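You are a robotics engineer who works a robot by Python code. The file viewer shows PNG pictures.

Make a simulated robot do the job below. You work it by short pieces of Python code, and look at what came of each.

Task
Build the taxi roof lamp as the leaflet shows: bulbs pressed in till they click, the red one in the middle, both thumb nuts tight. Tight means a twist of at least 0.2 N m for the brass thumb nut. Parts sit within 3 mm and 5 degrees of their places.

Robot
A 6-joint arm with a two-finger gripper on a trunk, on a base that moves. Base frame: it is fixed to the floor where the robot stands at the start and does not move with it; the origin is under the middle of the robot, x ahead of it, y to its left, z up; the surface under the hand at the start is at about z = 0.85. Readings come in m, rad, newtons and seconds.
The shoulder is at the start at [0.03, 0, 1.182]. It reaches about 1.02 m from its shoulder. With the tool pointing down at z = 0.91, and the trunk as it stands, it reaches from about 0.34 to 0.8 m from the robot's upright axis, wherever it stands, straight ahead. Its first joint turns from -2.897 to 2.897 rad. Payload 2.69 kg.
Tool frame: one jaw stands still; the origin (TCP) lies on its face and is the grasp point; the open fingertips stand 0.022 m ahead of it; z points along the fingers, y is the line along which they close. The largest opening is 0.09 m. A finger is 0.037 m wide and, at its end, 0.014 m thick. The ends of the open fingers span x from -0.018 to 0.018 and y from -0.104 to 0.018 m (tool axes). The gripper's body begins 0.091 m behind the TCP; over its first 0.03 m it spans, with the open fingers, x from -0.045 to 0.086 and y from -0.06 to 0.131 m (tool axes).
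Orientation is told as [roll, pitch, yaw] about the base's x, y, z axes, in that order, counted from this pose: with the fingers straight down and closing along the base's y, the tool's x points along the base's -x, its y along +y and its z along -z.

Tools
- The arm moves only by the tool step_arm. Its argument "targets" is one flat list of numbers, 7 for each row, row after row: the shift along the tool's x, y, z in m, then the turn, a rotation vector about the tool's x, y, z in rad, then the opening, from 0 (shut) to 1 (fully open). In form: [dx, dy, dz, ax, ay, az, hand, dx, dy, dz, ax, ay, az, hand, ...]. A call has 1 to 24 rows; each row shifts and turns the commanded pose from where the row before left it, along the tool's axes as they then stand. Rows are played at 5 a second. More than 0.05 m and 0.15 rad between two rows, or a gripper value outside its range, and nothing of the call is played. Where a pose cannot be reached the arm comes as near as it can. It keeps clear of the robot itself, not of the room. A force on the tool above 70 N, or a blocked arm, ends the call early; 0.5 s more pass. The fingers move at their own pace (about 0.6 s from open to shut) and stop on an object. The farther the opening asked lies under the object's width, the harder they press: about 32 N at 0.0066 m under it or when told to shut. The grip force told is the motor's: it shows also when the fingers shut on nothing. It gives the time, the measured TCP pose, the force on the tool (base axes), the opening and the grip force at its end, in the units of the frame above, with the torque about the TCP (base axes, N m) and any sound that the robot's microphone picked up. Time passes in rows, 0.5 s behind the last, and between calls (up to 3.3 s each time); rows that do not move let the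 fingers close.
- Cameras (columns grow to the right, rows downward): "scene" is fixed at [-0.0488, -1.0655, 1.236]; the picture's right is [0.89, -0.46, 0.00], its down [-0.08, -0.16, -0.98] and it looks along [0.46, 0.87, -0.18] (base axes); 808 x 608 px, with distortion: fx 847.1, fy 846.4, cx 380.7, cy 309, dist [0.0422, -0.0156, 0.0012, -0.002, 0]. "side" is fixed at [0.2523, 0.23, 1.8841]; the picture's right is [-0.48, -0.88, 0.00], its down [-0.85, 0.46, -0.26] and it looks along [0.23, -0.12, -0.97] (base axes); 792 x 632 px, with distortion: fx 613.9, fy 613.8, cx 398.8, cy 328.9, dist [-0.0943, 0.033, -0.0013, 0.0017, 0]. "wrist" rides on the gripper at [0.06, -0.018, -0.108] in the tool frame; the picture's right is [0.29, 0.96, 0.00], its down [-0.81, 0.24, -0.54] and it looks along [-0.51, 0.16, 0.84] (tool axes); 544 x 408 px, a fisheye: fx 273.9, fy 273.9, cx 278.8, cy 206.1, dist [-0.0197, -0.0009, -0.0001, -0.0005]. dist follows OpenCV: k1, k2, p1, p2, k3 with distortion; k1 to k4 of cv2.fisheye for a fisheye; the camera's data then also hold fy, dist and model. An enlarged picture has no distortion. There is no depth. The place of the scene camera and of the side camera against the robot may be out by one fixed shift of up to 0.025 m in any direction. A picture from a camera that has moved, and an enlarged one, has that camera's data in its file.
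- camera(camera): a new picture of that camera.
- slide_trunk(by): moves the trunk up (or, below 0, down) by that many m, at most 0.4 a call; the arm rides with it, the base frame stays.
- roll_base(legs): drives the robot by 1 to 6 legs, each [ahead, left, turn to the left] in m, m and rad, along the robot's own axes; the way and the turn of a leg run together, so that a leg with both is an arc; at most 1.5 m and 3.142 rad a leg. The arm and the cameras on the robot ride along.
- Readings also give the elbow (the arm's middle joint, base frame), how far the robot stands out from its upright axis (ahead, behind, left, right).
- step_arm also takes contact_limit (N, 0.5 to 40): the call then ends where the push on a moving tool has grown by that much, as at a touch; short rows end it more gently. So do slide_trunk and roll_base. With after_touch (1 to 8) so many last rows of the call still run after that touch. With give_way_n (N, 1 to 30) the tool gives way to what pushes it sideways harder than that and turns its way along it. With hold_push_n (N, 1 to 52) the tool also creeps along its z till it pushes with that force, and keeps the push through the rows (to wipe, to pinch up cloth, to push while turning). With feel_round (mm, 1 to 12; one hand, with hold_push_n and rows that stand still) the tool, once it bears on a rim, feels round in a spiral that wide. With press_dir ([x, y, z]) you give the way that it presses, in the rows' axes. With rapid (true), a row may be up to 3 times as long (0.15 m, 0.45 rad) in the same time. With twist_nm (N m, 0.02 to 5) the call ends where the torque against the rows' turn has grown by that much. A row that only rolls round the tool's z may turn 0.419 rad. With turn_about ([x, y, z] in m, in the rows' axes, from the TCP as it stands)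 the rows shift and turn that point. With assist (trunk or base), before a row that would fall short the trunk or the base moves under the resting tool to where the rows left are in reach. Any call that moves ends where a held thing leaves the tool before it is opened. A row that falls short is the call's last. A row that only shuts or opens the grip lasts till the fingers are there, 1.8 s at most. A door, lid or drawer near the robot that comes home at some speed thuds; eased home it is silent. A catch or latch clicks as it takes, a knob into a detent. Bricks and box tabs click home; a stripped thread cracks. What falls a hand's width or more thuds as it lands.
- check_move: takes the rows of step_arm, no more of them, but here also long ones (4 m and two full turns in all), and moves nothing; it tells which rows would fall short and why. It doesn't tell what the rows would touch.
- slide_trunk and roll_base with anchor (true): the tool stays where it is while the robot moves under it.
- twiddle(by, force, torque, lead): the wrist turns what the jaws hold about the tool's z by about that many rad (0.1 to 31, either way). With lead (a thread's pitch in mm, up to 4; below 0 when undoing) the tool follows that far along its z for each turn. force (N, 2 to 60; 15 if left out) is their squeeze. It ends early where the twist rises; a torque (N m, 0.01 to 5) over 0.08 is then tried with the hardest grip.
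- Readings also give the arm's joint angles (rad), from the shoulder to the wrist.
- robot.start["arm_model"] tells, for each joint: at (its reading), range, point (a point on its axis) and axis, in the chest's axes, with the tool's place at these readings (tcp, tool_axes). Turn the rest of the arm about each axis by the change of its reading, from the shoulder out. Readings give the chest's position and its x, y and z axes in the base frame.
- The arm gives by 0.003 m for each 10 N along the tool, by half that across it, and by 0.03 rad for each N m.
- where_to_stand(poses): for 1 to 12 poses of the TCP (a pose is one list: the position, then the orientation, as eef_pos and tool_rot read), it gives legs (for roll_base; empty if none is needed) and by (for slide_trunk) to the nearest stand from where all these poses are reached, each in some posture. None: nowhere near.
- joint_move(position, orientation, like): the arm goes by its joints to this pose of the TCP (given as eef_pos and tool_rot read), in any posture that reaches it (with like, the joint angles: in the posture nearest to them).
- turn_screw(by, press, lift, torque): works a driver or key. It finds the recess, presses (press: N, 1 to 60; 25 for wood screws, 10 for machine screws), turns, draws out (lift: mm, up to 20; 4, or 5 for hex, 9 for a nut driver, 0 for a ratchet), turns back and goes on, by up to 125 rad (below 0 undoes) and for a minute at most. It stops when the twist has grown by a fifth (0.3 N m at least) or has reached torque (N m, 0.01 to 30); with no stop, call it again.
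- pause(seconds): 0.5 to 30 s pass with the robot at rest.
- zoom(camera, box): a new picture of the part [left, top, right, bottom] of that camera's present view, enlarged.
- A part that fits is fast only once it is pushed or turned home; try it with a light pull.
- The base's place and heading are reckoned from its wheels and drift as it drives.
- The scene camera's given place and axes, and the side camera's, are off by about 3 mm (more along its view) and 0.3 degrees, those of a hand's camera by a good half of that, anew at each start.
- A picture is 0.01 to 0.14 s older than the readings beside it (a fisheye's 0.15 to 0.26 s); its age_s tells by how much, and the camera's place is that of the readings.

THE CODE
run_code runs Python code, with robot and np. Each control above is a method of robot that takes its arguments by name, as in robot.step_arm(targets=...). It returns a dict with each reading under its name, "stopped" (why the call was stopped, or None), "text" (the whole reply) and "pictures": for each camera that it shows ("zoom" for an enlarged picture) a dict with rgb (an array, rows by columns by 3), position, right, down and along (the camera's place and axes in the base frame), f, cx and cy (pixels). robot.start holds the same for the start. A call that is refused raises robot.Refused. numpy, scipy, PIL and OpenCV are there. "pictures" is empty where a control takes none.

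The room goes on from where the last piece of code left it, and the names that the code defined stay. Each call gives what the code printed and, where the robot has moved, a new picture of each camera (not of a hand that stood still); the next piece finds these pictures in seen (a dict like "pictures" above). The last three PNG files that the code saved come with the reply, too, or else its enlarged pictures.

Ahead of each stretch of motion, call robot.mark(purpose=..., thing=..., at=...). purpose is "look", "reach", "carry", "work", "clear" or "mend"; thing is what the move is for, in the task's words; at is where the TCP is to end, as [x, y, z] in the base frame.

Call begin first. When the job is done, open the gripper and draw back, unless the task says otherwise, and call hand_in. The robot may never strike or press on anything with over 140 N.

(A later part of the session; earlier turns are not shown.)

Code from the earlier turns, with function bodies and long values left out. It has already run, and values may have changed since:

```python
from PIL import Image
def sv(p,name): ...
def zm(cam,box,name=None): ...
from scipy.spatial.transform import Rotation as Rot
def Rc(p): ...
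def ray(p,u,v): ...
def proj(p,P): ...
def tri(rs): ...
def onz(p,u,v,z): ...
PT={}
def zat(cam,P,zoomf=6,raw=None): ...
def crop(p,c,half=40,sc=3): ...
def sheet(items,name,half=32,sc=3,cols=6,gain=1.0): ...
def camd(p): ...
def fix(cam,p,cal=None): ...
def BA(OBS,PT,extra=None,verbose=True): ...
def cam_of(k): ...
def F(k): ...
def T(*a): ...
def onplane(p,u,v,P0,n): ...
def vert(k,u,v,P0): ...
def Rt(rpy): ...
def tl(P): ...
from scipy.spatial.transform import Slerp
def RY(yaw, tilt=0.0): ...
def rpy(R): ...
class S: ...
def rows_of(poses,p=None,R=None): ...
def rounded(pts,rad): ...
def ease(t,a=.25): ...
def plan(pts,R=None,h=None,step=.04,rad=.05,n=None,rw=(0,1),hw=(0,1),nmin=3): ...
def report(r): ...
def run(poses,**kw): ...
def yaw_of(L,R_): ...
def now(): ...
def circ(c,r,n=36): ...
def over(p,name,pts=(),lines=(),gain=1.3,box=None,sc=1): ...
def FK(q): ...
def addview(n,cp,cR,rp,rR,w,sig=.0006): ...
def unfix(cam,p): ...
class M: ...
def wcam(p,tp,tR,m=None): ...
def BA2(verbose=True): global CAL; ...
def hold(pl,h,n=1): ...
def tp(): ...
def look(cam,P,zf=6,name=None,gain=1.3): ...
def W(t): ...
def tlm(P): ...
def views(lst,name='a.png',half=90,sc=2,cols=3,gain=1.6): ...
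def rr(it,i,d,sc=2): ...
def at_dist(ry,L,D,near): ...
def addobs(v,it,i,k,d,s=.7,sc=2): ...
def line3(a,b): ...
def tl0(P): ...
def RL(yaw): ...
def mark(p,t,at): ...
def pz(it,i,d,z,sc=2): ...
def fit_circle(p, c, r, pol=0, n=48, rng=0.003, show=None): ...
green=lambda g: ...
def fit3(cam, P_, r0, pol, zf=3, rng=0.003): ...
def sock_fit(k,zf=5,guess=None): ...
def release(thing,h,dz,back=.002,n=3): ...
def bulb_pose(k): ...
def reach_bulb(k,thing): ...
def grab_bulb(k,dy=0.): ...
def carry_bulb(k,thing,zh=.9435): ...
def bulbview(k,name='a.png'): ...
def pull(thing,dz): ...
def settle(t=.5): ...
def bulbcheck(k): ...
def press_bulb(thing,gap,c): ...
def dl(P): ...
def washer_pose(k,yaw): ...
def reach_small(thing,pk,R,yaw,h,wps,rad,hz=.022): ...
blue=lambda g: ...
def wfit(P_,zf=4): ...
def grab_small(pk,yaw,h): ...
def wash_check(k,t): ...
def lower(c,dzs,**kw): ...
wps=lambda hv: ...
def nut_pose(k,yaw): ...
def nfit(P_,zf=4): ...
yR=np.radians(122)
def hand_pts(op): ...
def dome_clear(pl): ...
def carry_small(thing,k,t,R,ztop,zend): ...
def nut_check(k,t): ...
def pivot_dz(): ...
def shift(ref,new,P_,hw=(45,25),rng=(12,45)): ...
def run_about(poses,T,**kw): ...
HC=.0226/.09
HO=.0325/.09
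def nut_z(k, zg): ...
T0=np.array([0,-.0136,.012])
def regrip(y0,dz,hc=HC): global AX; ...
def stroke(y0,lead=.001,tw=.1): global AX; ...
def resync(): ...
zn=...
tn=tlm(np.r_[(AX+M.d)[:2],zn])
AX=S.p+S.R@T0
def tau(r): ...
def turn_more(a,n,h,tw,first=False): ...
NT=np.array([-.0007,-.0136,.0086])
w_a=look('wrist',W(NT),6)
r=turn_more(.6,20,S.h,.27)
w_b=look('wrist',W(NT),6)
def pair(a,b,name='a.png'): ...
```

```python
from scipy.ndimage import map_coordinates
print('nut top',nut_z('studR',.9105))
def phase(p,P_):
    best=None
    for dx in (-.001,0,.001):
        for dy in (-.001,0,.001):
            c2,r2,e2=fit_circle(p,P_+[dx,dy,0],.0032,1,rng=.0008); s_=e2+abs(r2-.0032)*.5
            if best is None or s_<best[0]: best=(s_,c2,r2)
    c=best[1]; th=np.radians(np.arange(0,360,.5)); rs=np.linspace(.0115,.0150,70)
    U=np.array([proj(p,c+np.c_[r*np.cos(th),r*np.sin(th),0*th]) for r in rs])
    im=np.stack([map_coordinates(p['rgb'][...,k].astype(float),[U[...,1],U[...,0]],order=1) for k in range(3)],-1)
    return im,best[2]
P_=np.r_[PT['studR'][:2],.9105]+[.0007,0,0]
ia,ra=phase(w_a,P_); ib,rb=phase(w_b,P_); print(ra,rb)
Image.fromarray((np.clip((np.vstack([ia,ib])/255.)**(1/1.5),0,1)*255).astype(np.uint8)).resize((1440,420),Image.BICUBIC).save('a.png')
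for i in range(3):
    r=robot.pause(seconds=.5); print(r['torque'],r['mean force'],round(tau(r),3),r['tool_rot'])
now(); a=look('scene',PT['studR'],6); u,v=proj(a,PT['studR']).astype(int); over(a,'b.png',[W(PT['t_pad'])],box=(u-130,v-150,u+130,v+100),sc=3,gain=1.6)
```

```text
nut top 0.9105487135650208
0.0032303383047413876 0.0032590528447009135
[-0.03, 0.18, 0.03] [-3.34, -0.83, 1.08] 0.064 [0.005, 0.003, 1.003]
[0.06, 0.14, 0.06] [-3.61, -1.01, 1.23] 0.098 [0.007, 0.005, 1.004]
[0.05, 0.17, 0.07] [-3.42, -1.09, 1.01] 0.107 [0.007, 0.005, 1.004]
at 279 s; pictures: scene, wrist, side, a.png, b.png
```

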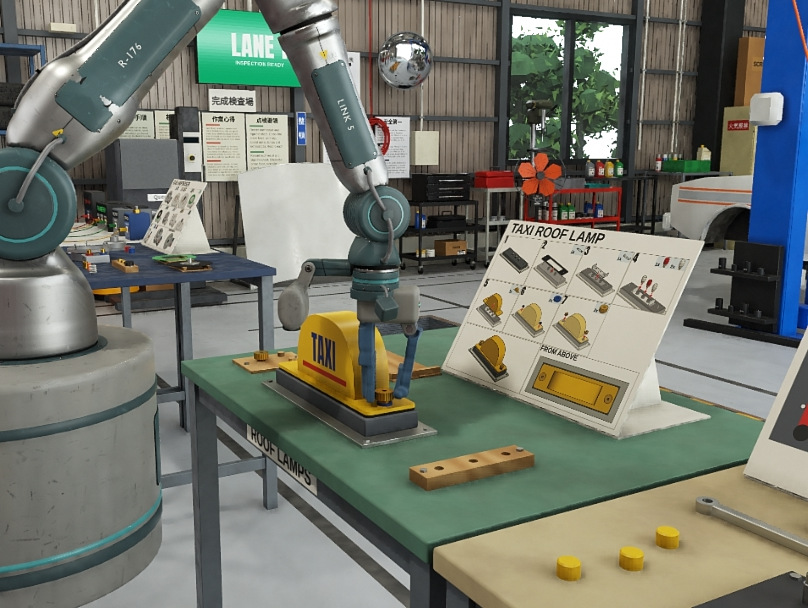

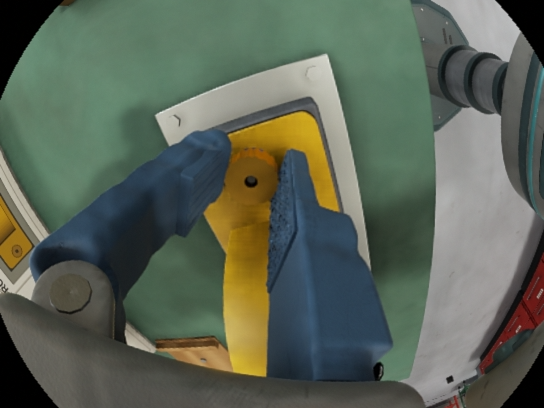

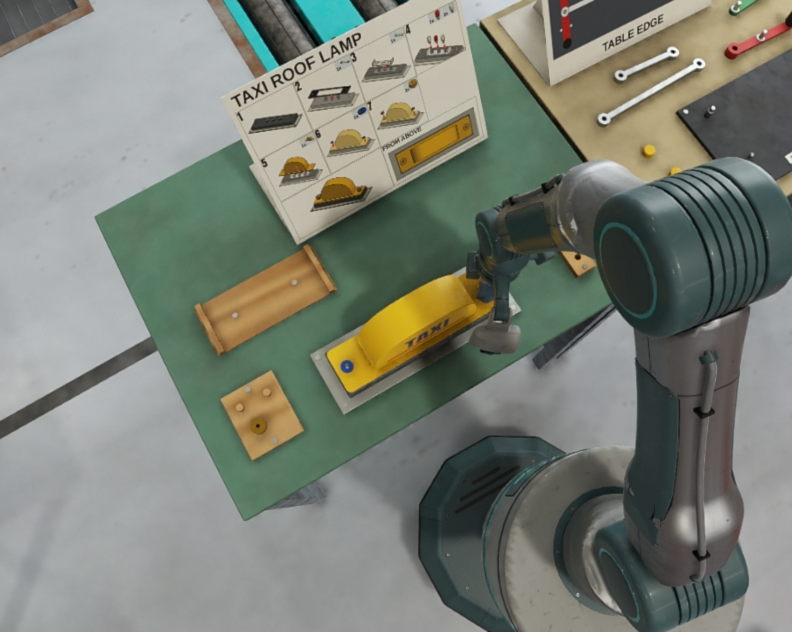

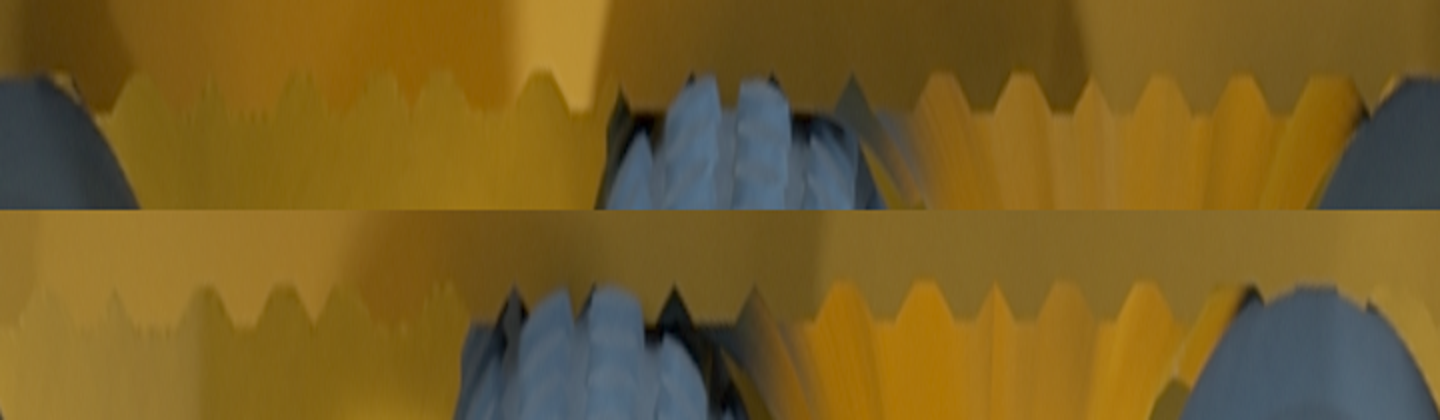

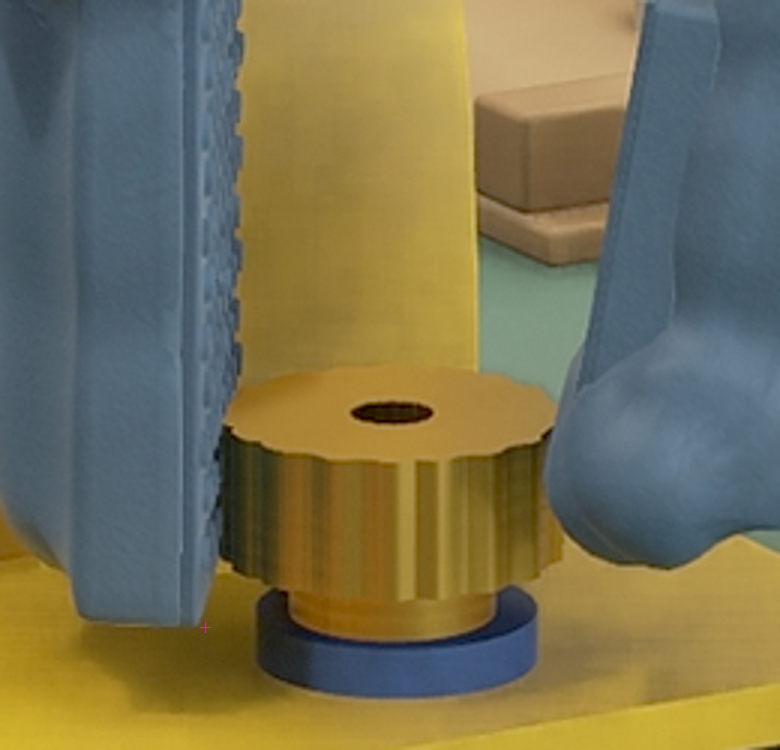

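```python
S.mR=Rt(r['tool_rot']); w_a=look('wrist',W(NT),6)
r=turn_more(.18,12,0.,.16); print(r['stopped'])
settle(); print(S.last['torque']); w_b=look('wrist',W(NT),6)
def phases(ws,k,z,name='a.png'):
    ims=[phase(w,np.r_[PT[k][:2],z]+[.0005,0,0])[0] for w in ws]
    Image.fromarray((np.clip((np.vstack(ims)/255.)**(1/1.5),0,1)*255).astype(np.uint8)).resize((1440,210*len(ws)),Image.BICUBIC).save(name)
phases([w_a,w_b],'studR',.9105)
```

```text
t 282.2 yaw 46.9 F [-1.5, 0.7, -0.5] None T [0.09, 0.16, -0.06] op 0.0244 26.9 err [-1.  -0.3  0.4] None []
   twist about the nut -0.053
None
rest [0.4642, -0.0592, 0.9199] [0.011, 0.0, 0.818] [-2.61, 1.32, 0.34]
[0.08, 0.17, -0.1]
at 283 s; pictures: scene, wrist, side, a.png
```

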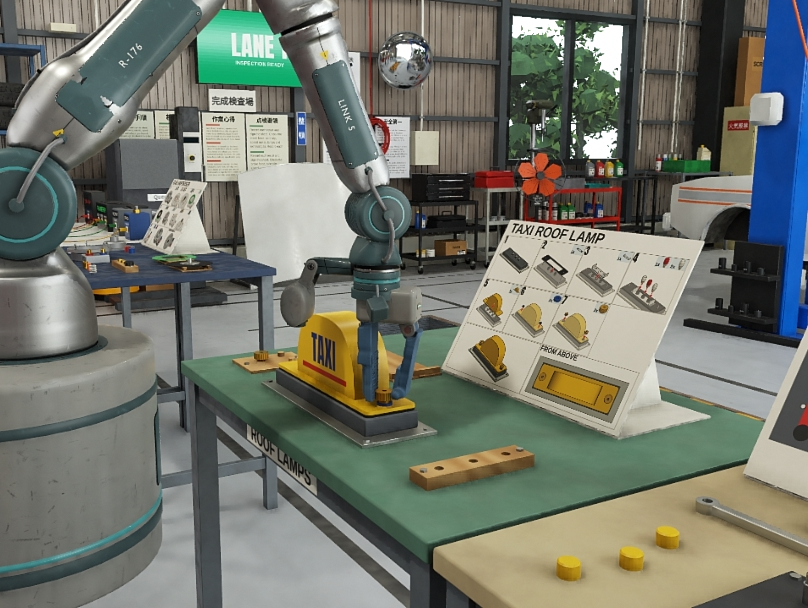

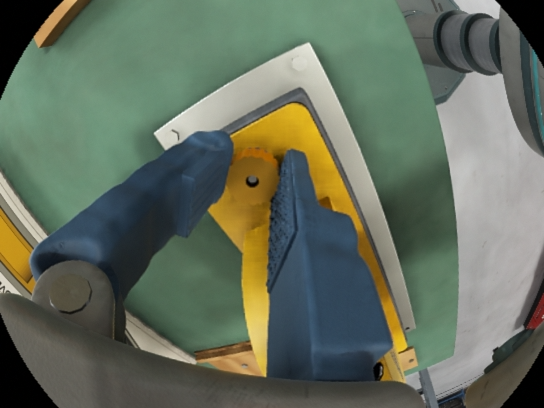

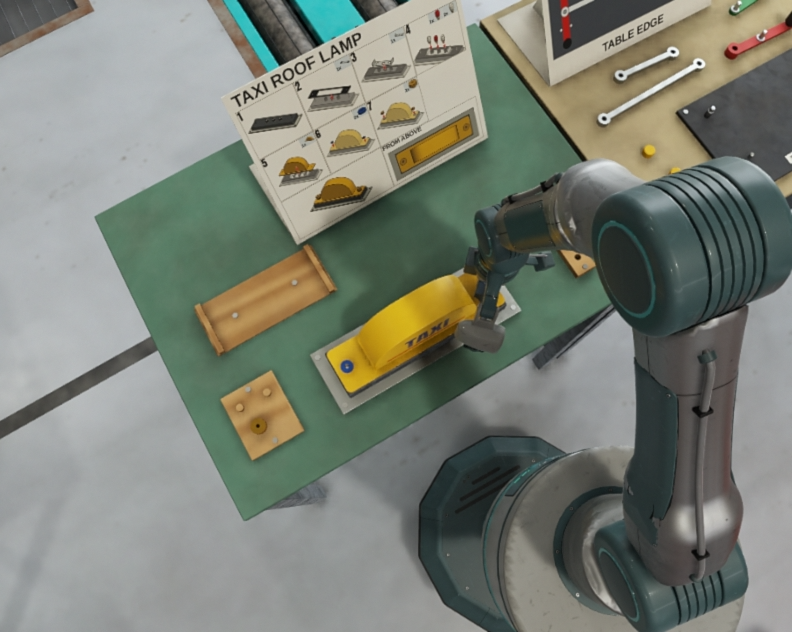

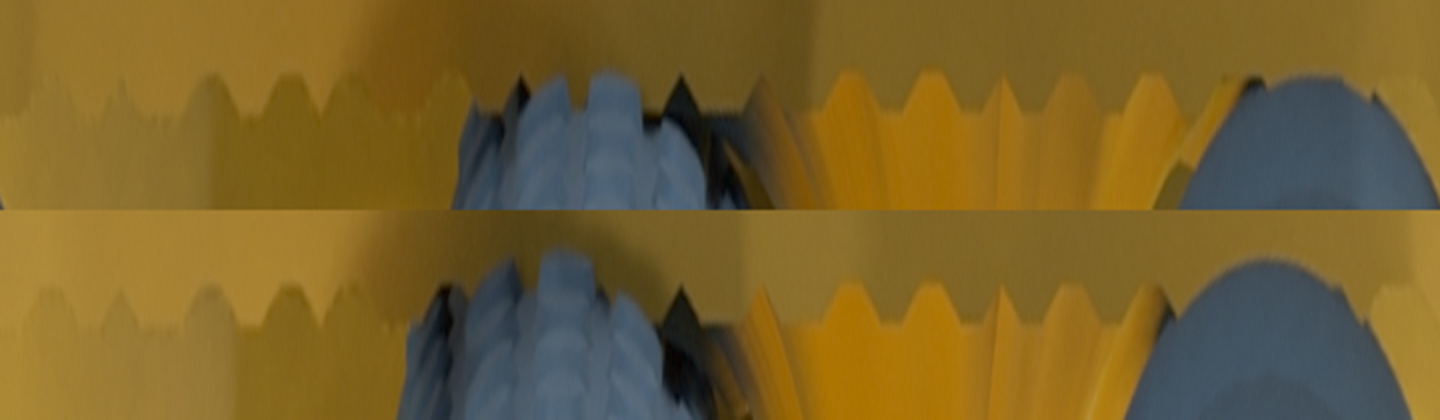

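```python
def regrip(y0,dz,hc=HC):
    global AX
    y1=rpy(S.R)[2]; P0=S.p+S.R@T0; s=RY((y0+y1)/2)[:,1]*.0026; AX=AX+[0,0,-dz]
    n=int(np.ceil((abs(y0-y1)-.16)/.147)); fr=np.cumsum([.08]+[.147]*n+[.08]); fr/=fr[-1]
    ws=[.75]+[1]*(n-1)+[.75,0]
    sl=Slerp([0,1],Rot.from_matrix([S.R,RY(y0)]))
    pl=[(P0,S.R,HO)]+[(P0+(AX-P0)*min(1,(i+1)/2)+s*w,sl(f).as_matrix(),HO) for i,(f,w) in enumerate(zip(np.clip(fr,0,1),ws))]+[(AX,RY(y0),hc)]
    return run_about(pl,T0)
AX=S.p+S.R@T0+[-.0003,0,0]
r=regrip(np.radians(89.5),.0015,.016/.09)
now(); w_a=look('wrist',W(NT),6)
r=turn_more(.3,10,S.h,.33); print(r['stopped'])
settle(); print(S.last['torque'],tau(S.last)); w_b=look('wrist',W(NT),6)
phases([w_a,w_b],'studR',.9105)
```

```text
t 285.4 yaw 89.8 F [3.3, 0.0, 0.0] None T [-0.02, 0.13, -0.03] op 0.0244 24.6 err [ 0.4 -1.5 -0.4] None []
t 288.0 yaw 81.8 F [0.2, -1.0, 0.3] None T [-0.04, 0.03, -0.09] op 0.0241 31.1 err [-0.4 -5.7 -0.7] stopped in row 6: the torque grew by the amount asked; the commanded pose is now the measured one []
   twist about the nut -0.077
stopped in row 6: the torque grew by the amount asked; the commanded pose is now the measured one
rest [0.4614, -0.0698, 0.9173] [0.004, 0.0, 1.427] [-0.06, -0.23, 0.55]
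[-0.01, 0.06, -0.07] -0.06679871433038746
at 289 s; pictures: scene, wrist, side, a.png
```

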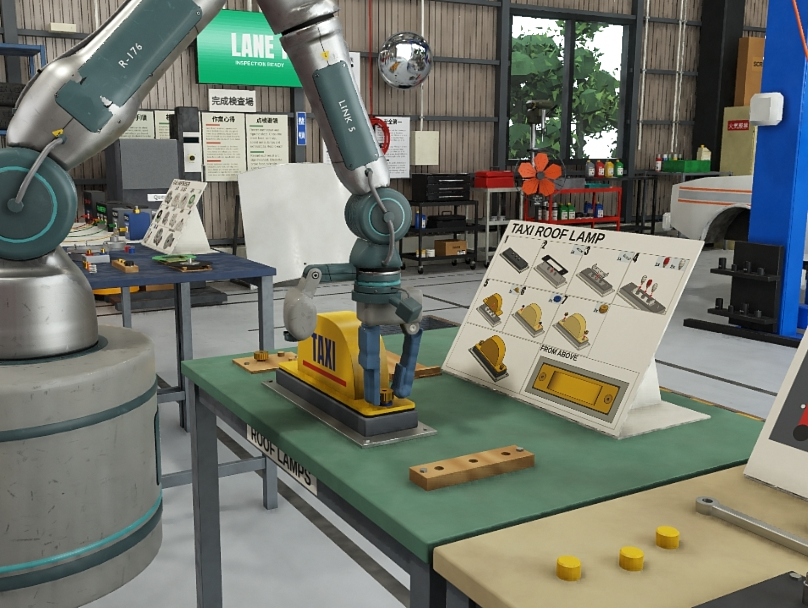

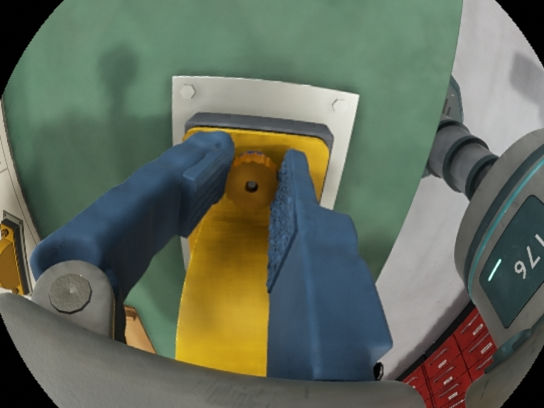

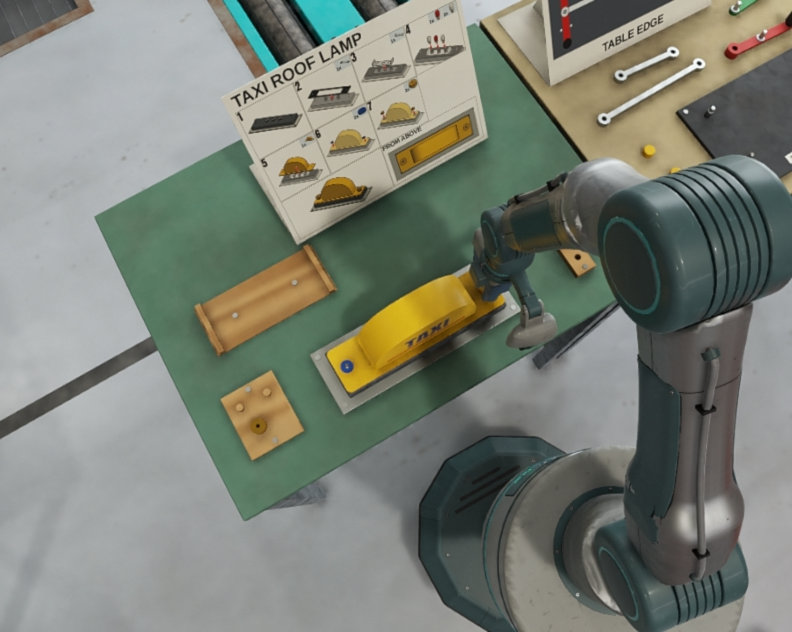

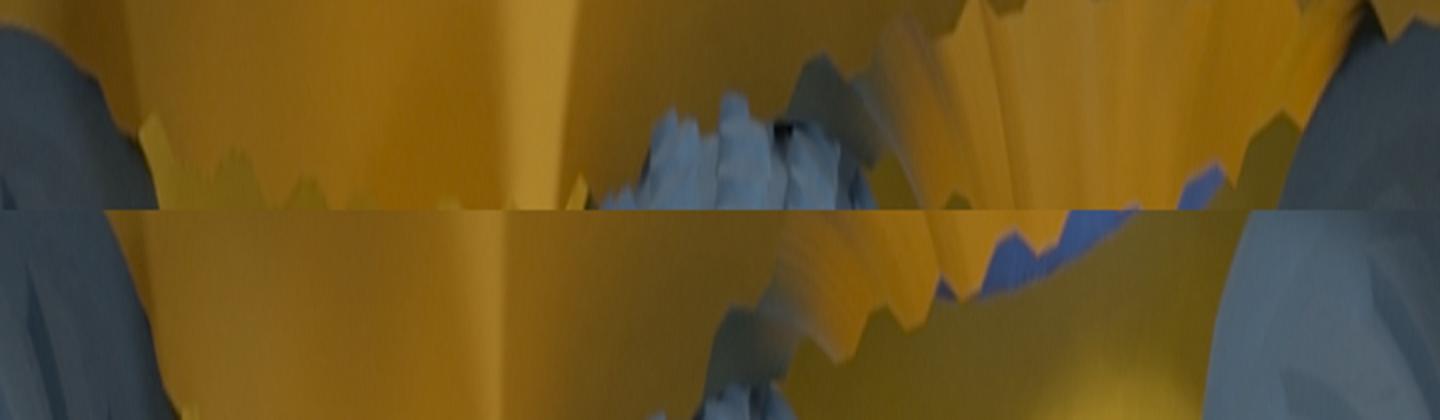

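```python
def bore(p,P_,rng=.005):
    best=None
    for dx in np.arange(-rng,rng+1e-6,.0005):
        for dy in np.arange(-rng,rng+1e-6,.0005):
            c=P_+[dx,dy,0]; th=np.linspace(0,2*np.pi,24,endpoint=False); e=np.c_[np.cos(th),np.sin(th),0*th]
            g=p['rgb'][...,0].astype(float) if best is None else g
            i_,o_=[map_coordinates(g,proj(p,c+r*e).T[::-1],order=1) for r in (.0028,.0038)]
            s=np.median(o_-i_)+np.mean(o_-i_)
            if best is None or s>best[0]: best=(s,c)
    return fit_circle(p,best[1],.00325,lambda g:g[:,0]-g[:,2],rng=.0007)
def phase(p,P_):
    c,r,e=bore(p,P_); print('bore',(c-P_)*1000,r,e)
    th=np.radians(np.arange(0,360,.5)); rs=np.linspace(.0115,.0150,70)
    U=np.array([proj(p,c+np.c_[q*np.cos(th),q*np.sin(th),0*th]) for q in rs])
    return np.stack([map_coordinates(p['rgb'][...,k].astype(float),[U[...,1],U[...,0]],order=1) for k in range(3)],-1),r
phases([w_a,w_b],'studR',.9105,'b.png')
it=views([('piv','scene',W(PT['t_piv']),6),('pad','scene',W(PT['t_pad']),6),('nut','scene',PT['studR']-[0,0,.006],6)],cols=3)
```

```text
bore [-0.4577  2.8177  0.    ] 0.003247573755505579 5.3081152449119045e-05
bore [-0.3798  3.1886  0.    ] 0.003259512677191561 5.428103862803891e-05
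0 piv scene mm per sheet px 0.115
1 pad scene mm per sheet px 0.115
2 nut scene mm per sheet px 0.117
at 289 s; pictures: b.png, a.png
```

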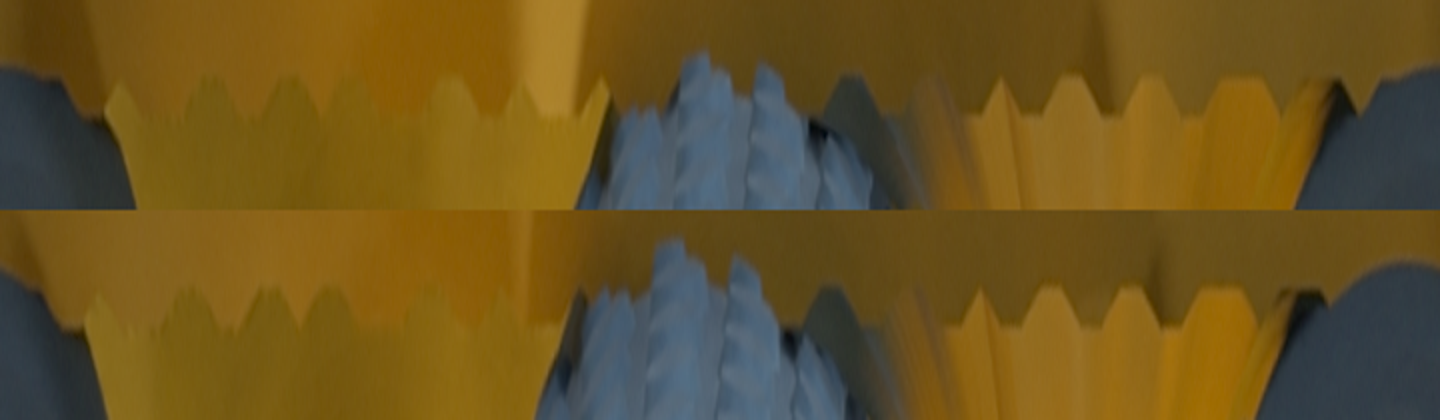

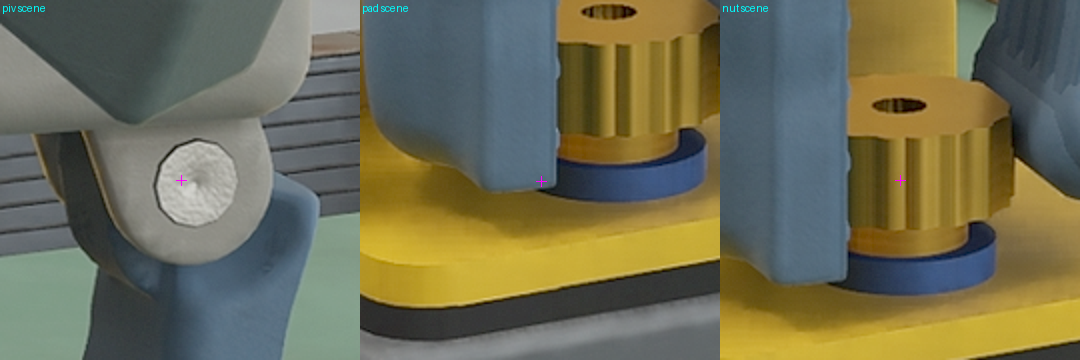

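```python
S.p=S.p+[.0001,-.0031,.0003]; S.R=S.mR.copy()
r=release('brass thumb nut',.036/.09,.035,back=.0025)
y1=np.radians(165); pk=nut_pose('nut1',y1)
wps=lambda hv:[np.r_[S.p[:2],1.05],np.r_[S.p[0]*.4+hv[0]*.6,.22,1.04],hv+[0,0,.05]]
tpl=plan(wps(pk+[0,0,.023])+[pk+[0,0,.023]],RY(y1),.037/.09,rad=[.085,.11,.045],hw=(.2,.8),rw=(.1,.9))
cl=dome_clear(tpl); ck=robot.check_move(targets=rows_of(tpl))['text']; print(len(tpl),cl,ck)
assert cl>.008 and ck.startswith('every')
reach_small('brass thumb nut',pk,RY(y1),y1,.037/.09,wps,[.085,.11,.045],hz=.023)
p=look('wrist',PT['nut1'],4); c_,r_,e=bore(p,PT['nut1']); print((c_-PT['nut1'])*1000,r_,e)
over(p,'b.png',[c_],[circ(c_,r_),circ(c_,.0137)],sc=1.5)
it=views([('R','scene',PT['studR']-[0,0,.006],6),('piv','scene',W(PT['t_piv']),6),('pad','scene',W(PT['t_pad']),6),('nut','scene',PT['nut1'],6)],cols=4)
```

```text
clock: 290.2
eef_pos: [0.4595, -0.0682, 0.9539]
tool_rot: [0.005, 0.0, 1.427]
ft_force: [-0.3, 0.3, -0.7]
torque: [0.02, 0.03, -0.01]
opening: 0.0357
grip_force: 0.0
joint angles: [0.157, 0.52, 0.0, 2.176, 0.002, 0.447, -1.587]
elbow: [0.2633, -0.0392, 1.5135]
joints allow a turn about the tool's z of: [4.538, -1.396]
trunk travel left (down, up): [-0.251, 0.289]
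robot x, y, heading: [-0.0011, -0.0024, -0.005]
stands out: [0.522, 0.27, 0.27, 0.27]
chest position: [0.0025, -0.001, 1.1809]
chest axes: [[1.0, 0.0, -0.0027], [0.0, 1.0, 0.0003], [0.0027, -0.0003, 1.0]]
  meas-cmd mm [0.5702 0.8203 0.5728] rot mrad [ 0.1433  0.9897 -0.    ]
19 0.021313368093109363 every row is in reach
clock: 294.9
eef_pos: [0.4509, 0.365, 0.9013]
tool_rot: [0.001, 0.002, 2.882]
ft_force: [-0.7, 0.2, 0.3]
torque: [0.03, 0.01, 0.02]
opening: 0.0357
grip_force: 0.0
joint angles: [-0.719, 0.798, 0.0, 1.78, -0.005, 0.56, -2.159]
elbow: [0.2736, 0.2085, 1.4354]
joints allow a turn about the tool's z of: [5.061, -0.873]
trunk travel left (down, up): [-0.251, 0.289]
robot x, y, heading: [-0.0011, -0.0024, -0.005]
stands out: [0.537, 0.27, 0.429, 0.27]
chest position: [0.0036, 0.0026, 1.1802]
chest axes: [[1.0, 0.0, -0.0028], [0.0, 1.0, -0.002], [0.0028, 0.002, 1.0]]
  meas-cmd mm [ 2.5251  1.8406 -0.6391] rot mrad [-1.4817 -1.6747  2.2057]
rest [0.4508, 0.365, 0.9012] [0.001, 0.002, 2.882] [0.03, 0.24, 0.13]
[-1.019  -0.4792  0.    ] 0.0032501076685888227 2.682793076031224e-05
0 R scene mm per sheet px 0.117
1 piv scene mm per sheet px 0.156
2 pad scene mm per sheet px 0.153
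3 nut scene mm per sheet px 0.153
at 296 s; pictures: scene, wrist, side, b.png, a.png
```

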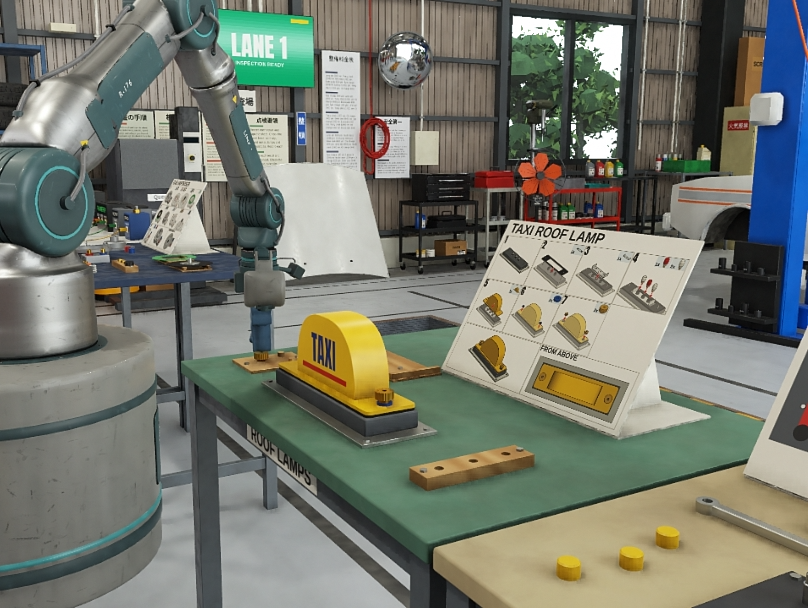

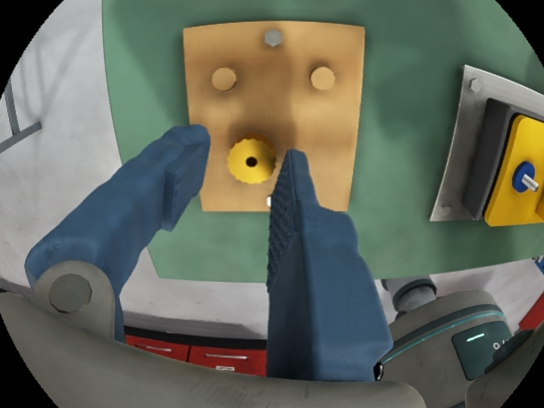

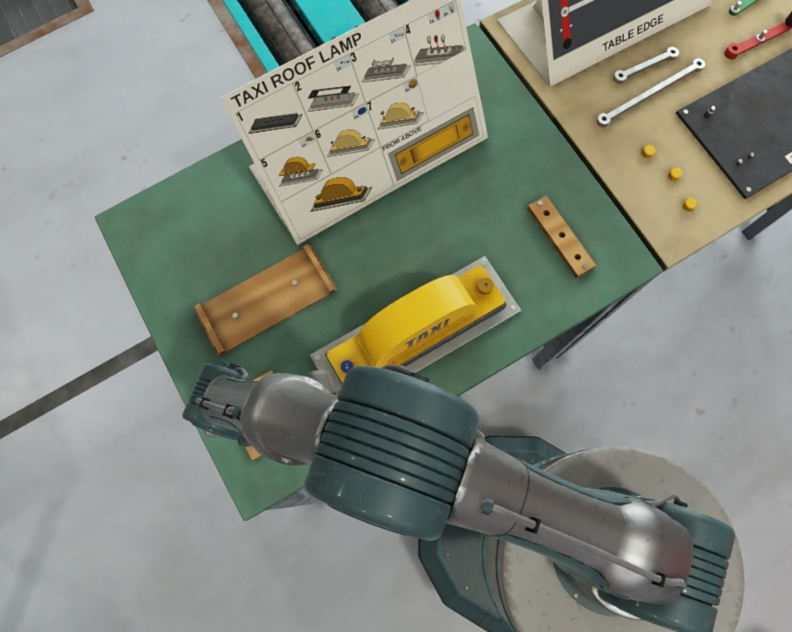

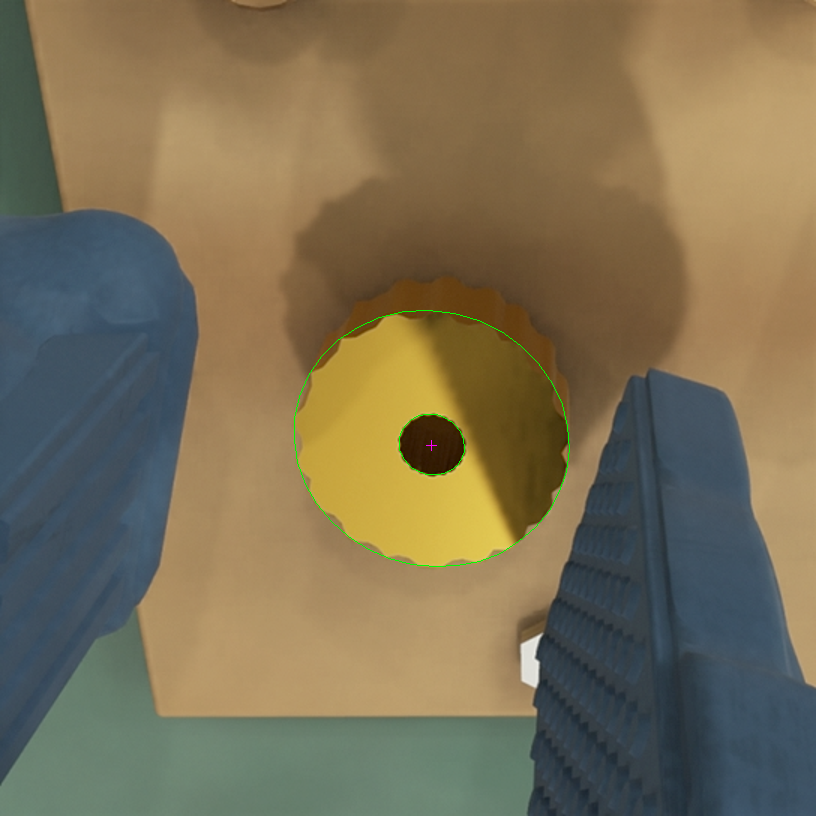

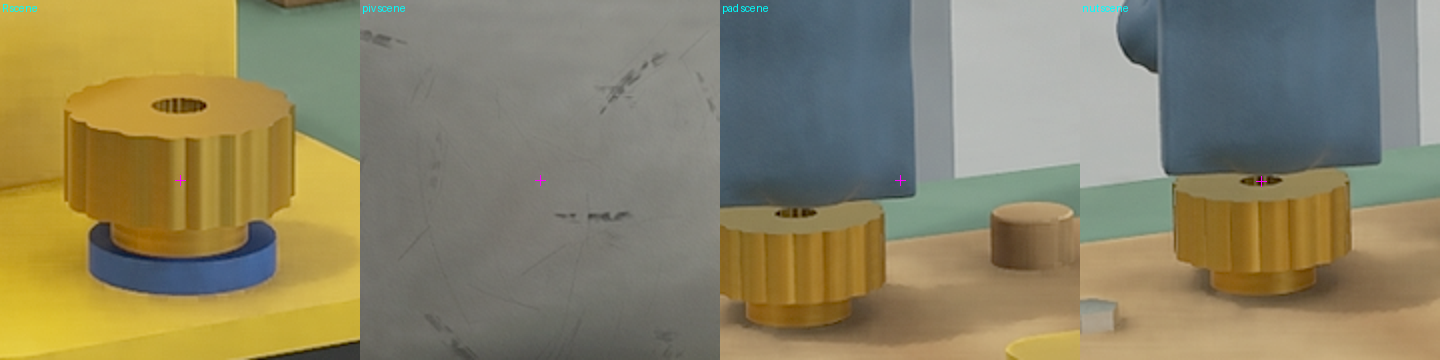

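```python
grab_small(pk+(c_-PT['nut1'])+[0,0,.0002],y1,.018/.09)
p=look('wrist',c_,4); c_,r_,e=bore(p,c_); print((c_-PT['nut1'])*1000,r_,e)
o=p['position']; tn=tlm(o+(c_-o)*(1-.0003/(o-c_)[2])); print(tn)
M.d=M.d+[.0006,.0003,-.0003]
yL=np.radians(138)
if .023<S.last['opening']<.027 and S.last['grip_force']>22:
    carry_small('brass thumb nut','studL',tn,RY(yL),.9279,.9146)
    c_,p=nut_check('studL',tn)
    a=look('side',PT['studL'],6,'a.png')
```

```text
clock: 297.9
eef_pos: [0.4473, 0.3663, 0.8797]
tool_rot: [0.005, 0.0, 2.881]
ft_force: [1.2, -0.6, 0.0]
mean force: [0.22, 0.05, 0.07]
torque: [-0.01, 0.02, 0.03]
opening: 0.0242
grip_force: 31.8
joint angles: [-0.721, 0.843, 0.0, 1.768, -0.005, 0.532, -2.155]
elbow: [0.2788, 0.2166, 1.4203]
joints allow a turn about the tool's z of: [5.061, -0.873]
trunk travel left (down, up): [-0.251, 0.289]
robot x, y, heading: [-0.0011, -0.0024, -0.005]
stands out: [0.537, 0.27, 0.431, 0.27]
chest position: [0.0036, 0.0027, 1.1802]
chest axes: [[1.0, 0.0, -0.0028], [0.0, 1.0, -0.0021], [0.0028, 0.0021, 1.0]]
  meas-cmd mm [-0.7029  1.205   0.5609] rot mrad [-4.8304  1.2912  1.2067]
[-1.5495 -1.2743  0.    ] 0.0032678595716857006 5.0621889699857666e-05
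[-0.0001 -0.0128  0.0071]
rows 13 clear 0.010261266874074644
clock: 300.8
eef_pos: [0.4571, 0.1921, 0.935]
tool_rot: [0.001, -0.001, 2.416]
ft_force: [0.2, -0.3, -0.5]
torque: [0.04, 0.0, 0.03]
opening: 0.0242
grip_force: 31.1
joint angles: [-0.424, 0.606, 0.0, 2.077, -0.002, 0.459, -1.988]
elbow: [0.2701, 0.1073, 1.4908]
joints allow a turn about the tool's z of: [4.887, -1.047]
trunk travel left (down, up): [-0.251, 0.289]
robot x, y, heading: [-0.0011, -0.0024, -0.005]
stands out: [0.538, 0.27, 0.27, 0.27]
chest position: [0.004, 0.001, 1.1814]
chest axes: [[1.0, 0.0, -0.0029], [0.0, 1.0, -0.0011], [0.0029, 0.0011, 1.0]]
  meas-cmd mm [ 1.0037  0.3713 -0.6614] rot mrad [-0.0793  1.412   7.4461]
rest [0.4566, 0.1924, 0.9347] [0.001, -0.001, 2.416] [-0.18, 0.28, -0.63]
in hand change [-0.1233 -0.0333  0.    ] 0.0032855011558672272 4.6955992411695574e-05 hole - stud (by commanded pose) [-0.2053  0.0291 20.4643]
at 302 s; pictures: scene, wrist, side, b.png, a.png
```

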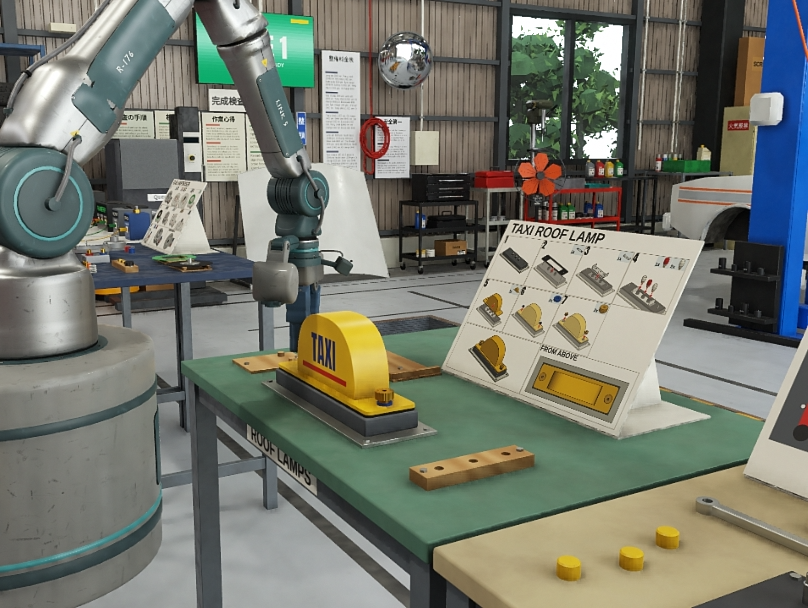

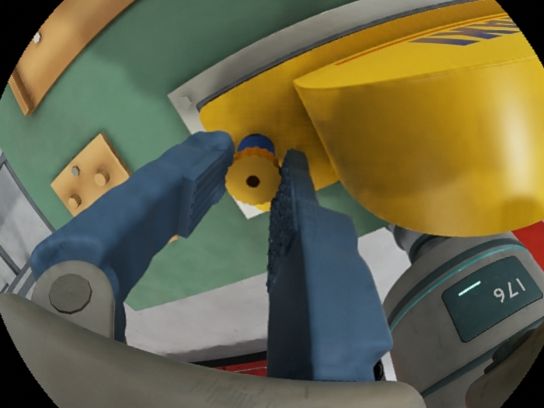

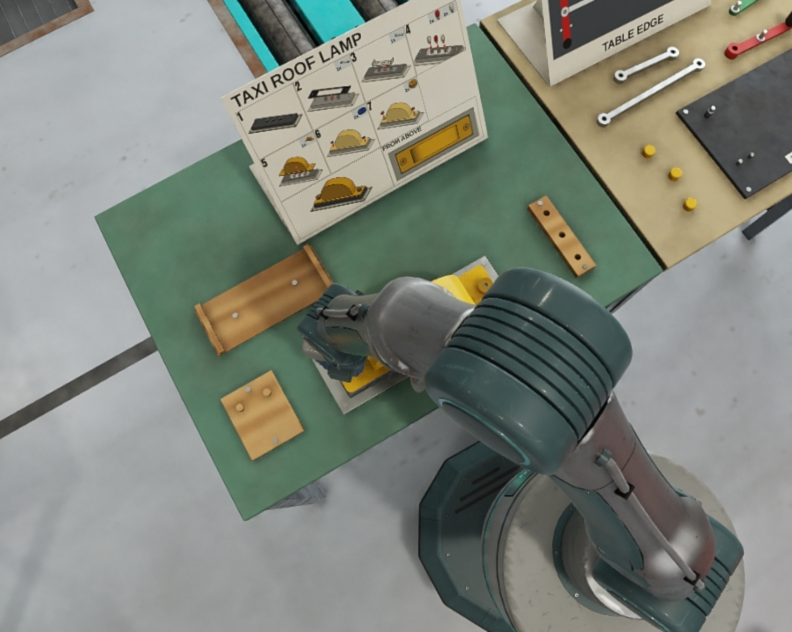

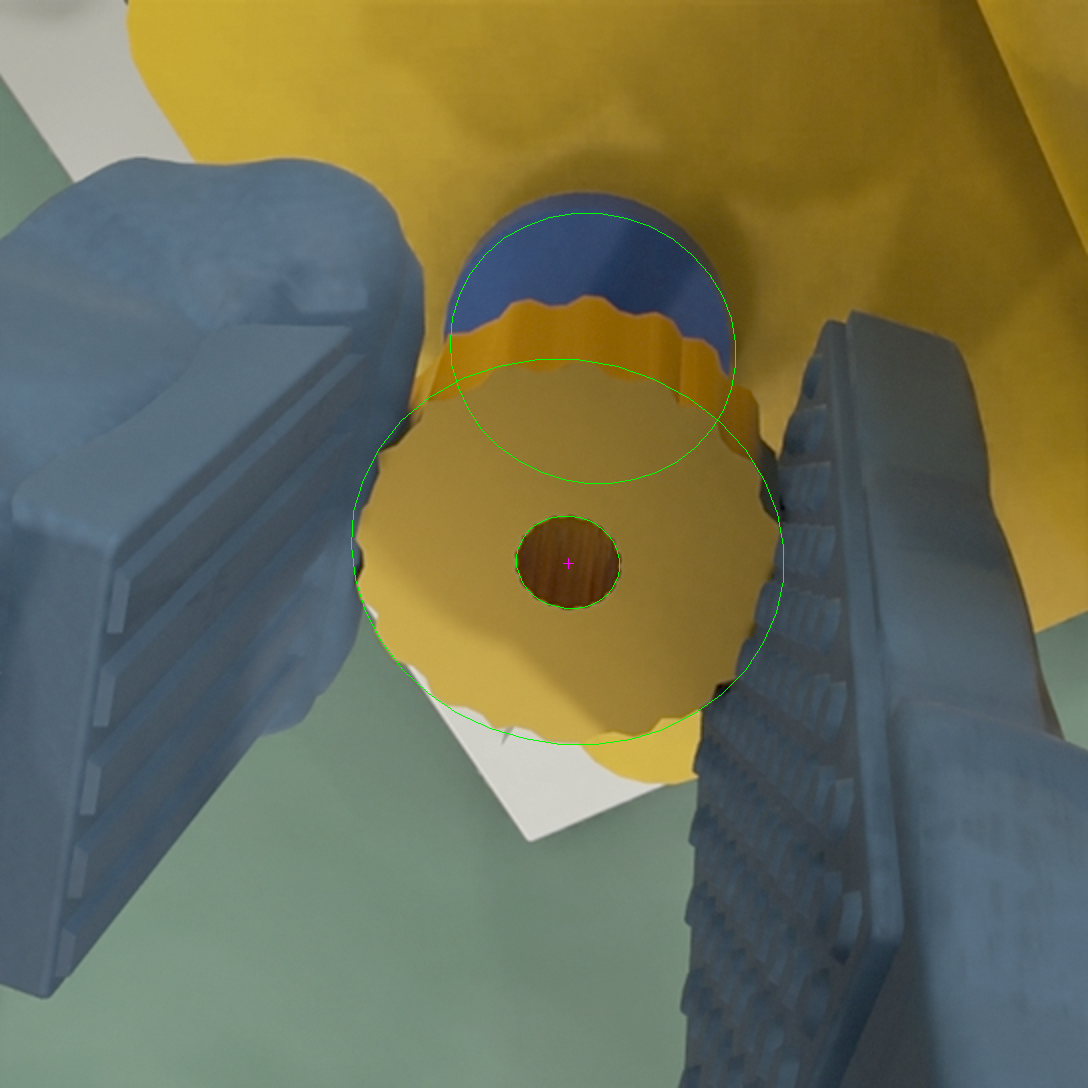

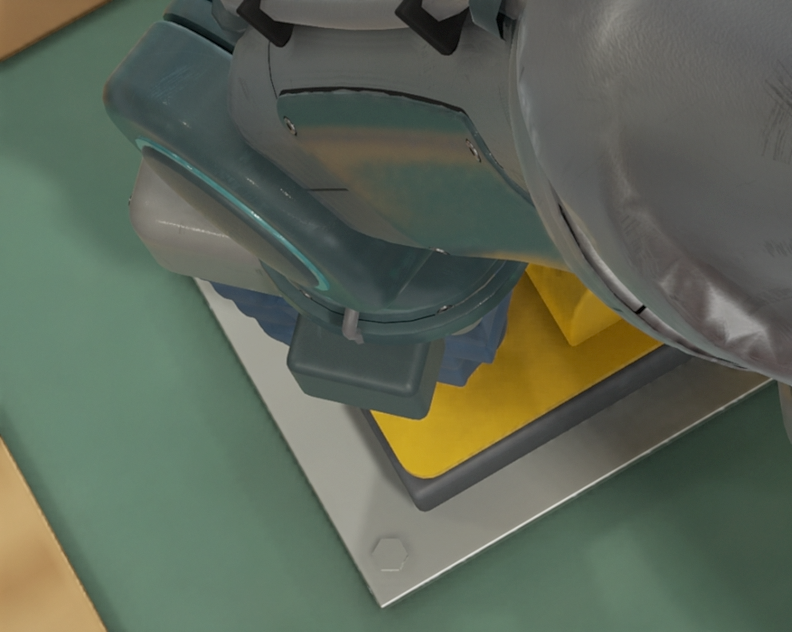

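```python
pB=S.p.copy(); CB=np.array([.07,-.02,-.118]); PB=W(CB); ref=look('scene',PB,6)
r=lower([.0003,.0001,0],[.0005,.002,.004,.006,.008,.010,.0115,.0125,.0133,.014,.0147],contact_limit=3)
settle(); new=look('scene',PB,6); sh=shift(ref,new,PB,hw=(28,28),rng=(12,65)); print(sh)
if r['stopped']: S.p=pB+[.0003,.0001,sh[1]-.0002]
c_,p=nut_check('studL',tn)
```

```text
clock: 304.5
eef_pos: [0.4572, 0.1942, 0.9215]
tool_rot: [0.002, -0.001, 2.408]
ft_force: [-1.4, 4.5, 0.6]
torque: [-0.02, 0.08, 0.05]
opening: 0.0242
grip_force: 31.5
joint angles: [-0.424, 0.637, 0.0, 2.072, 0.0, 0.433, -1.983]
elbow: [0.2777, 0.1125, 1.4836]
joints allow a turn about the tool's z of: [4.887, -1.047]
trunk travel left (down, up): [-0.251, 0.289]
robot x, y, heading: [-0.0011, -0.0024, -0.005]
stands out: [0.539, 0.27, 0.27, 0.27]
chest position: [0.002, 0.0017, 1.1809]
chest axes: [[1.0, 0.0001, -0.0028], [-0.0001, 1.0, -0.0017], [0.0028, 0.0017, 1.0]]
stopped in row 11: the force on the tool changed by as much as was asked; the commanded pose now lies on the row's line, as far along as the tool got
  meas-cmd mm [0.8037 2.3713 0.5386] rot mrad [-0.8166  2.0816 -0.5534]
rest [0.4572, 0.1942, 0.9215] [0.002, -0.001, 2.408] [-0.82, 4.6, -0.4]
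(np.float64(0.0005446577716839361), np.float64(-0.014037571435152992), 0.9872615933418274)
in hand change [-0.0497  0.0074  0.    ] 0.003265972348114318 5.034488301641901e-05 hole - stud (by commanded pose) [0.2408 0.0969 6.2139]
at 305 s; pictures: scene, wrist, side, b.png, a.png
```

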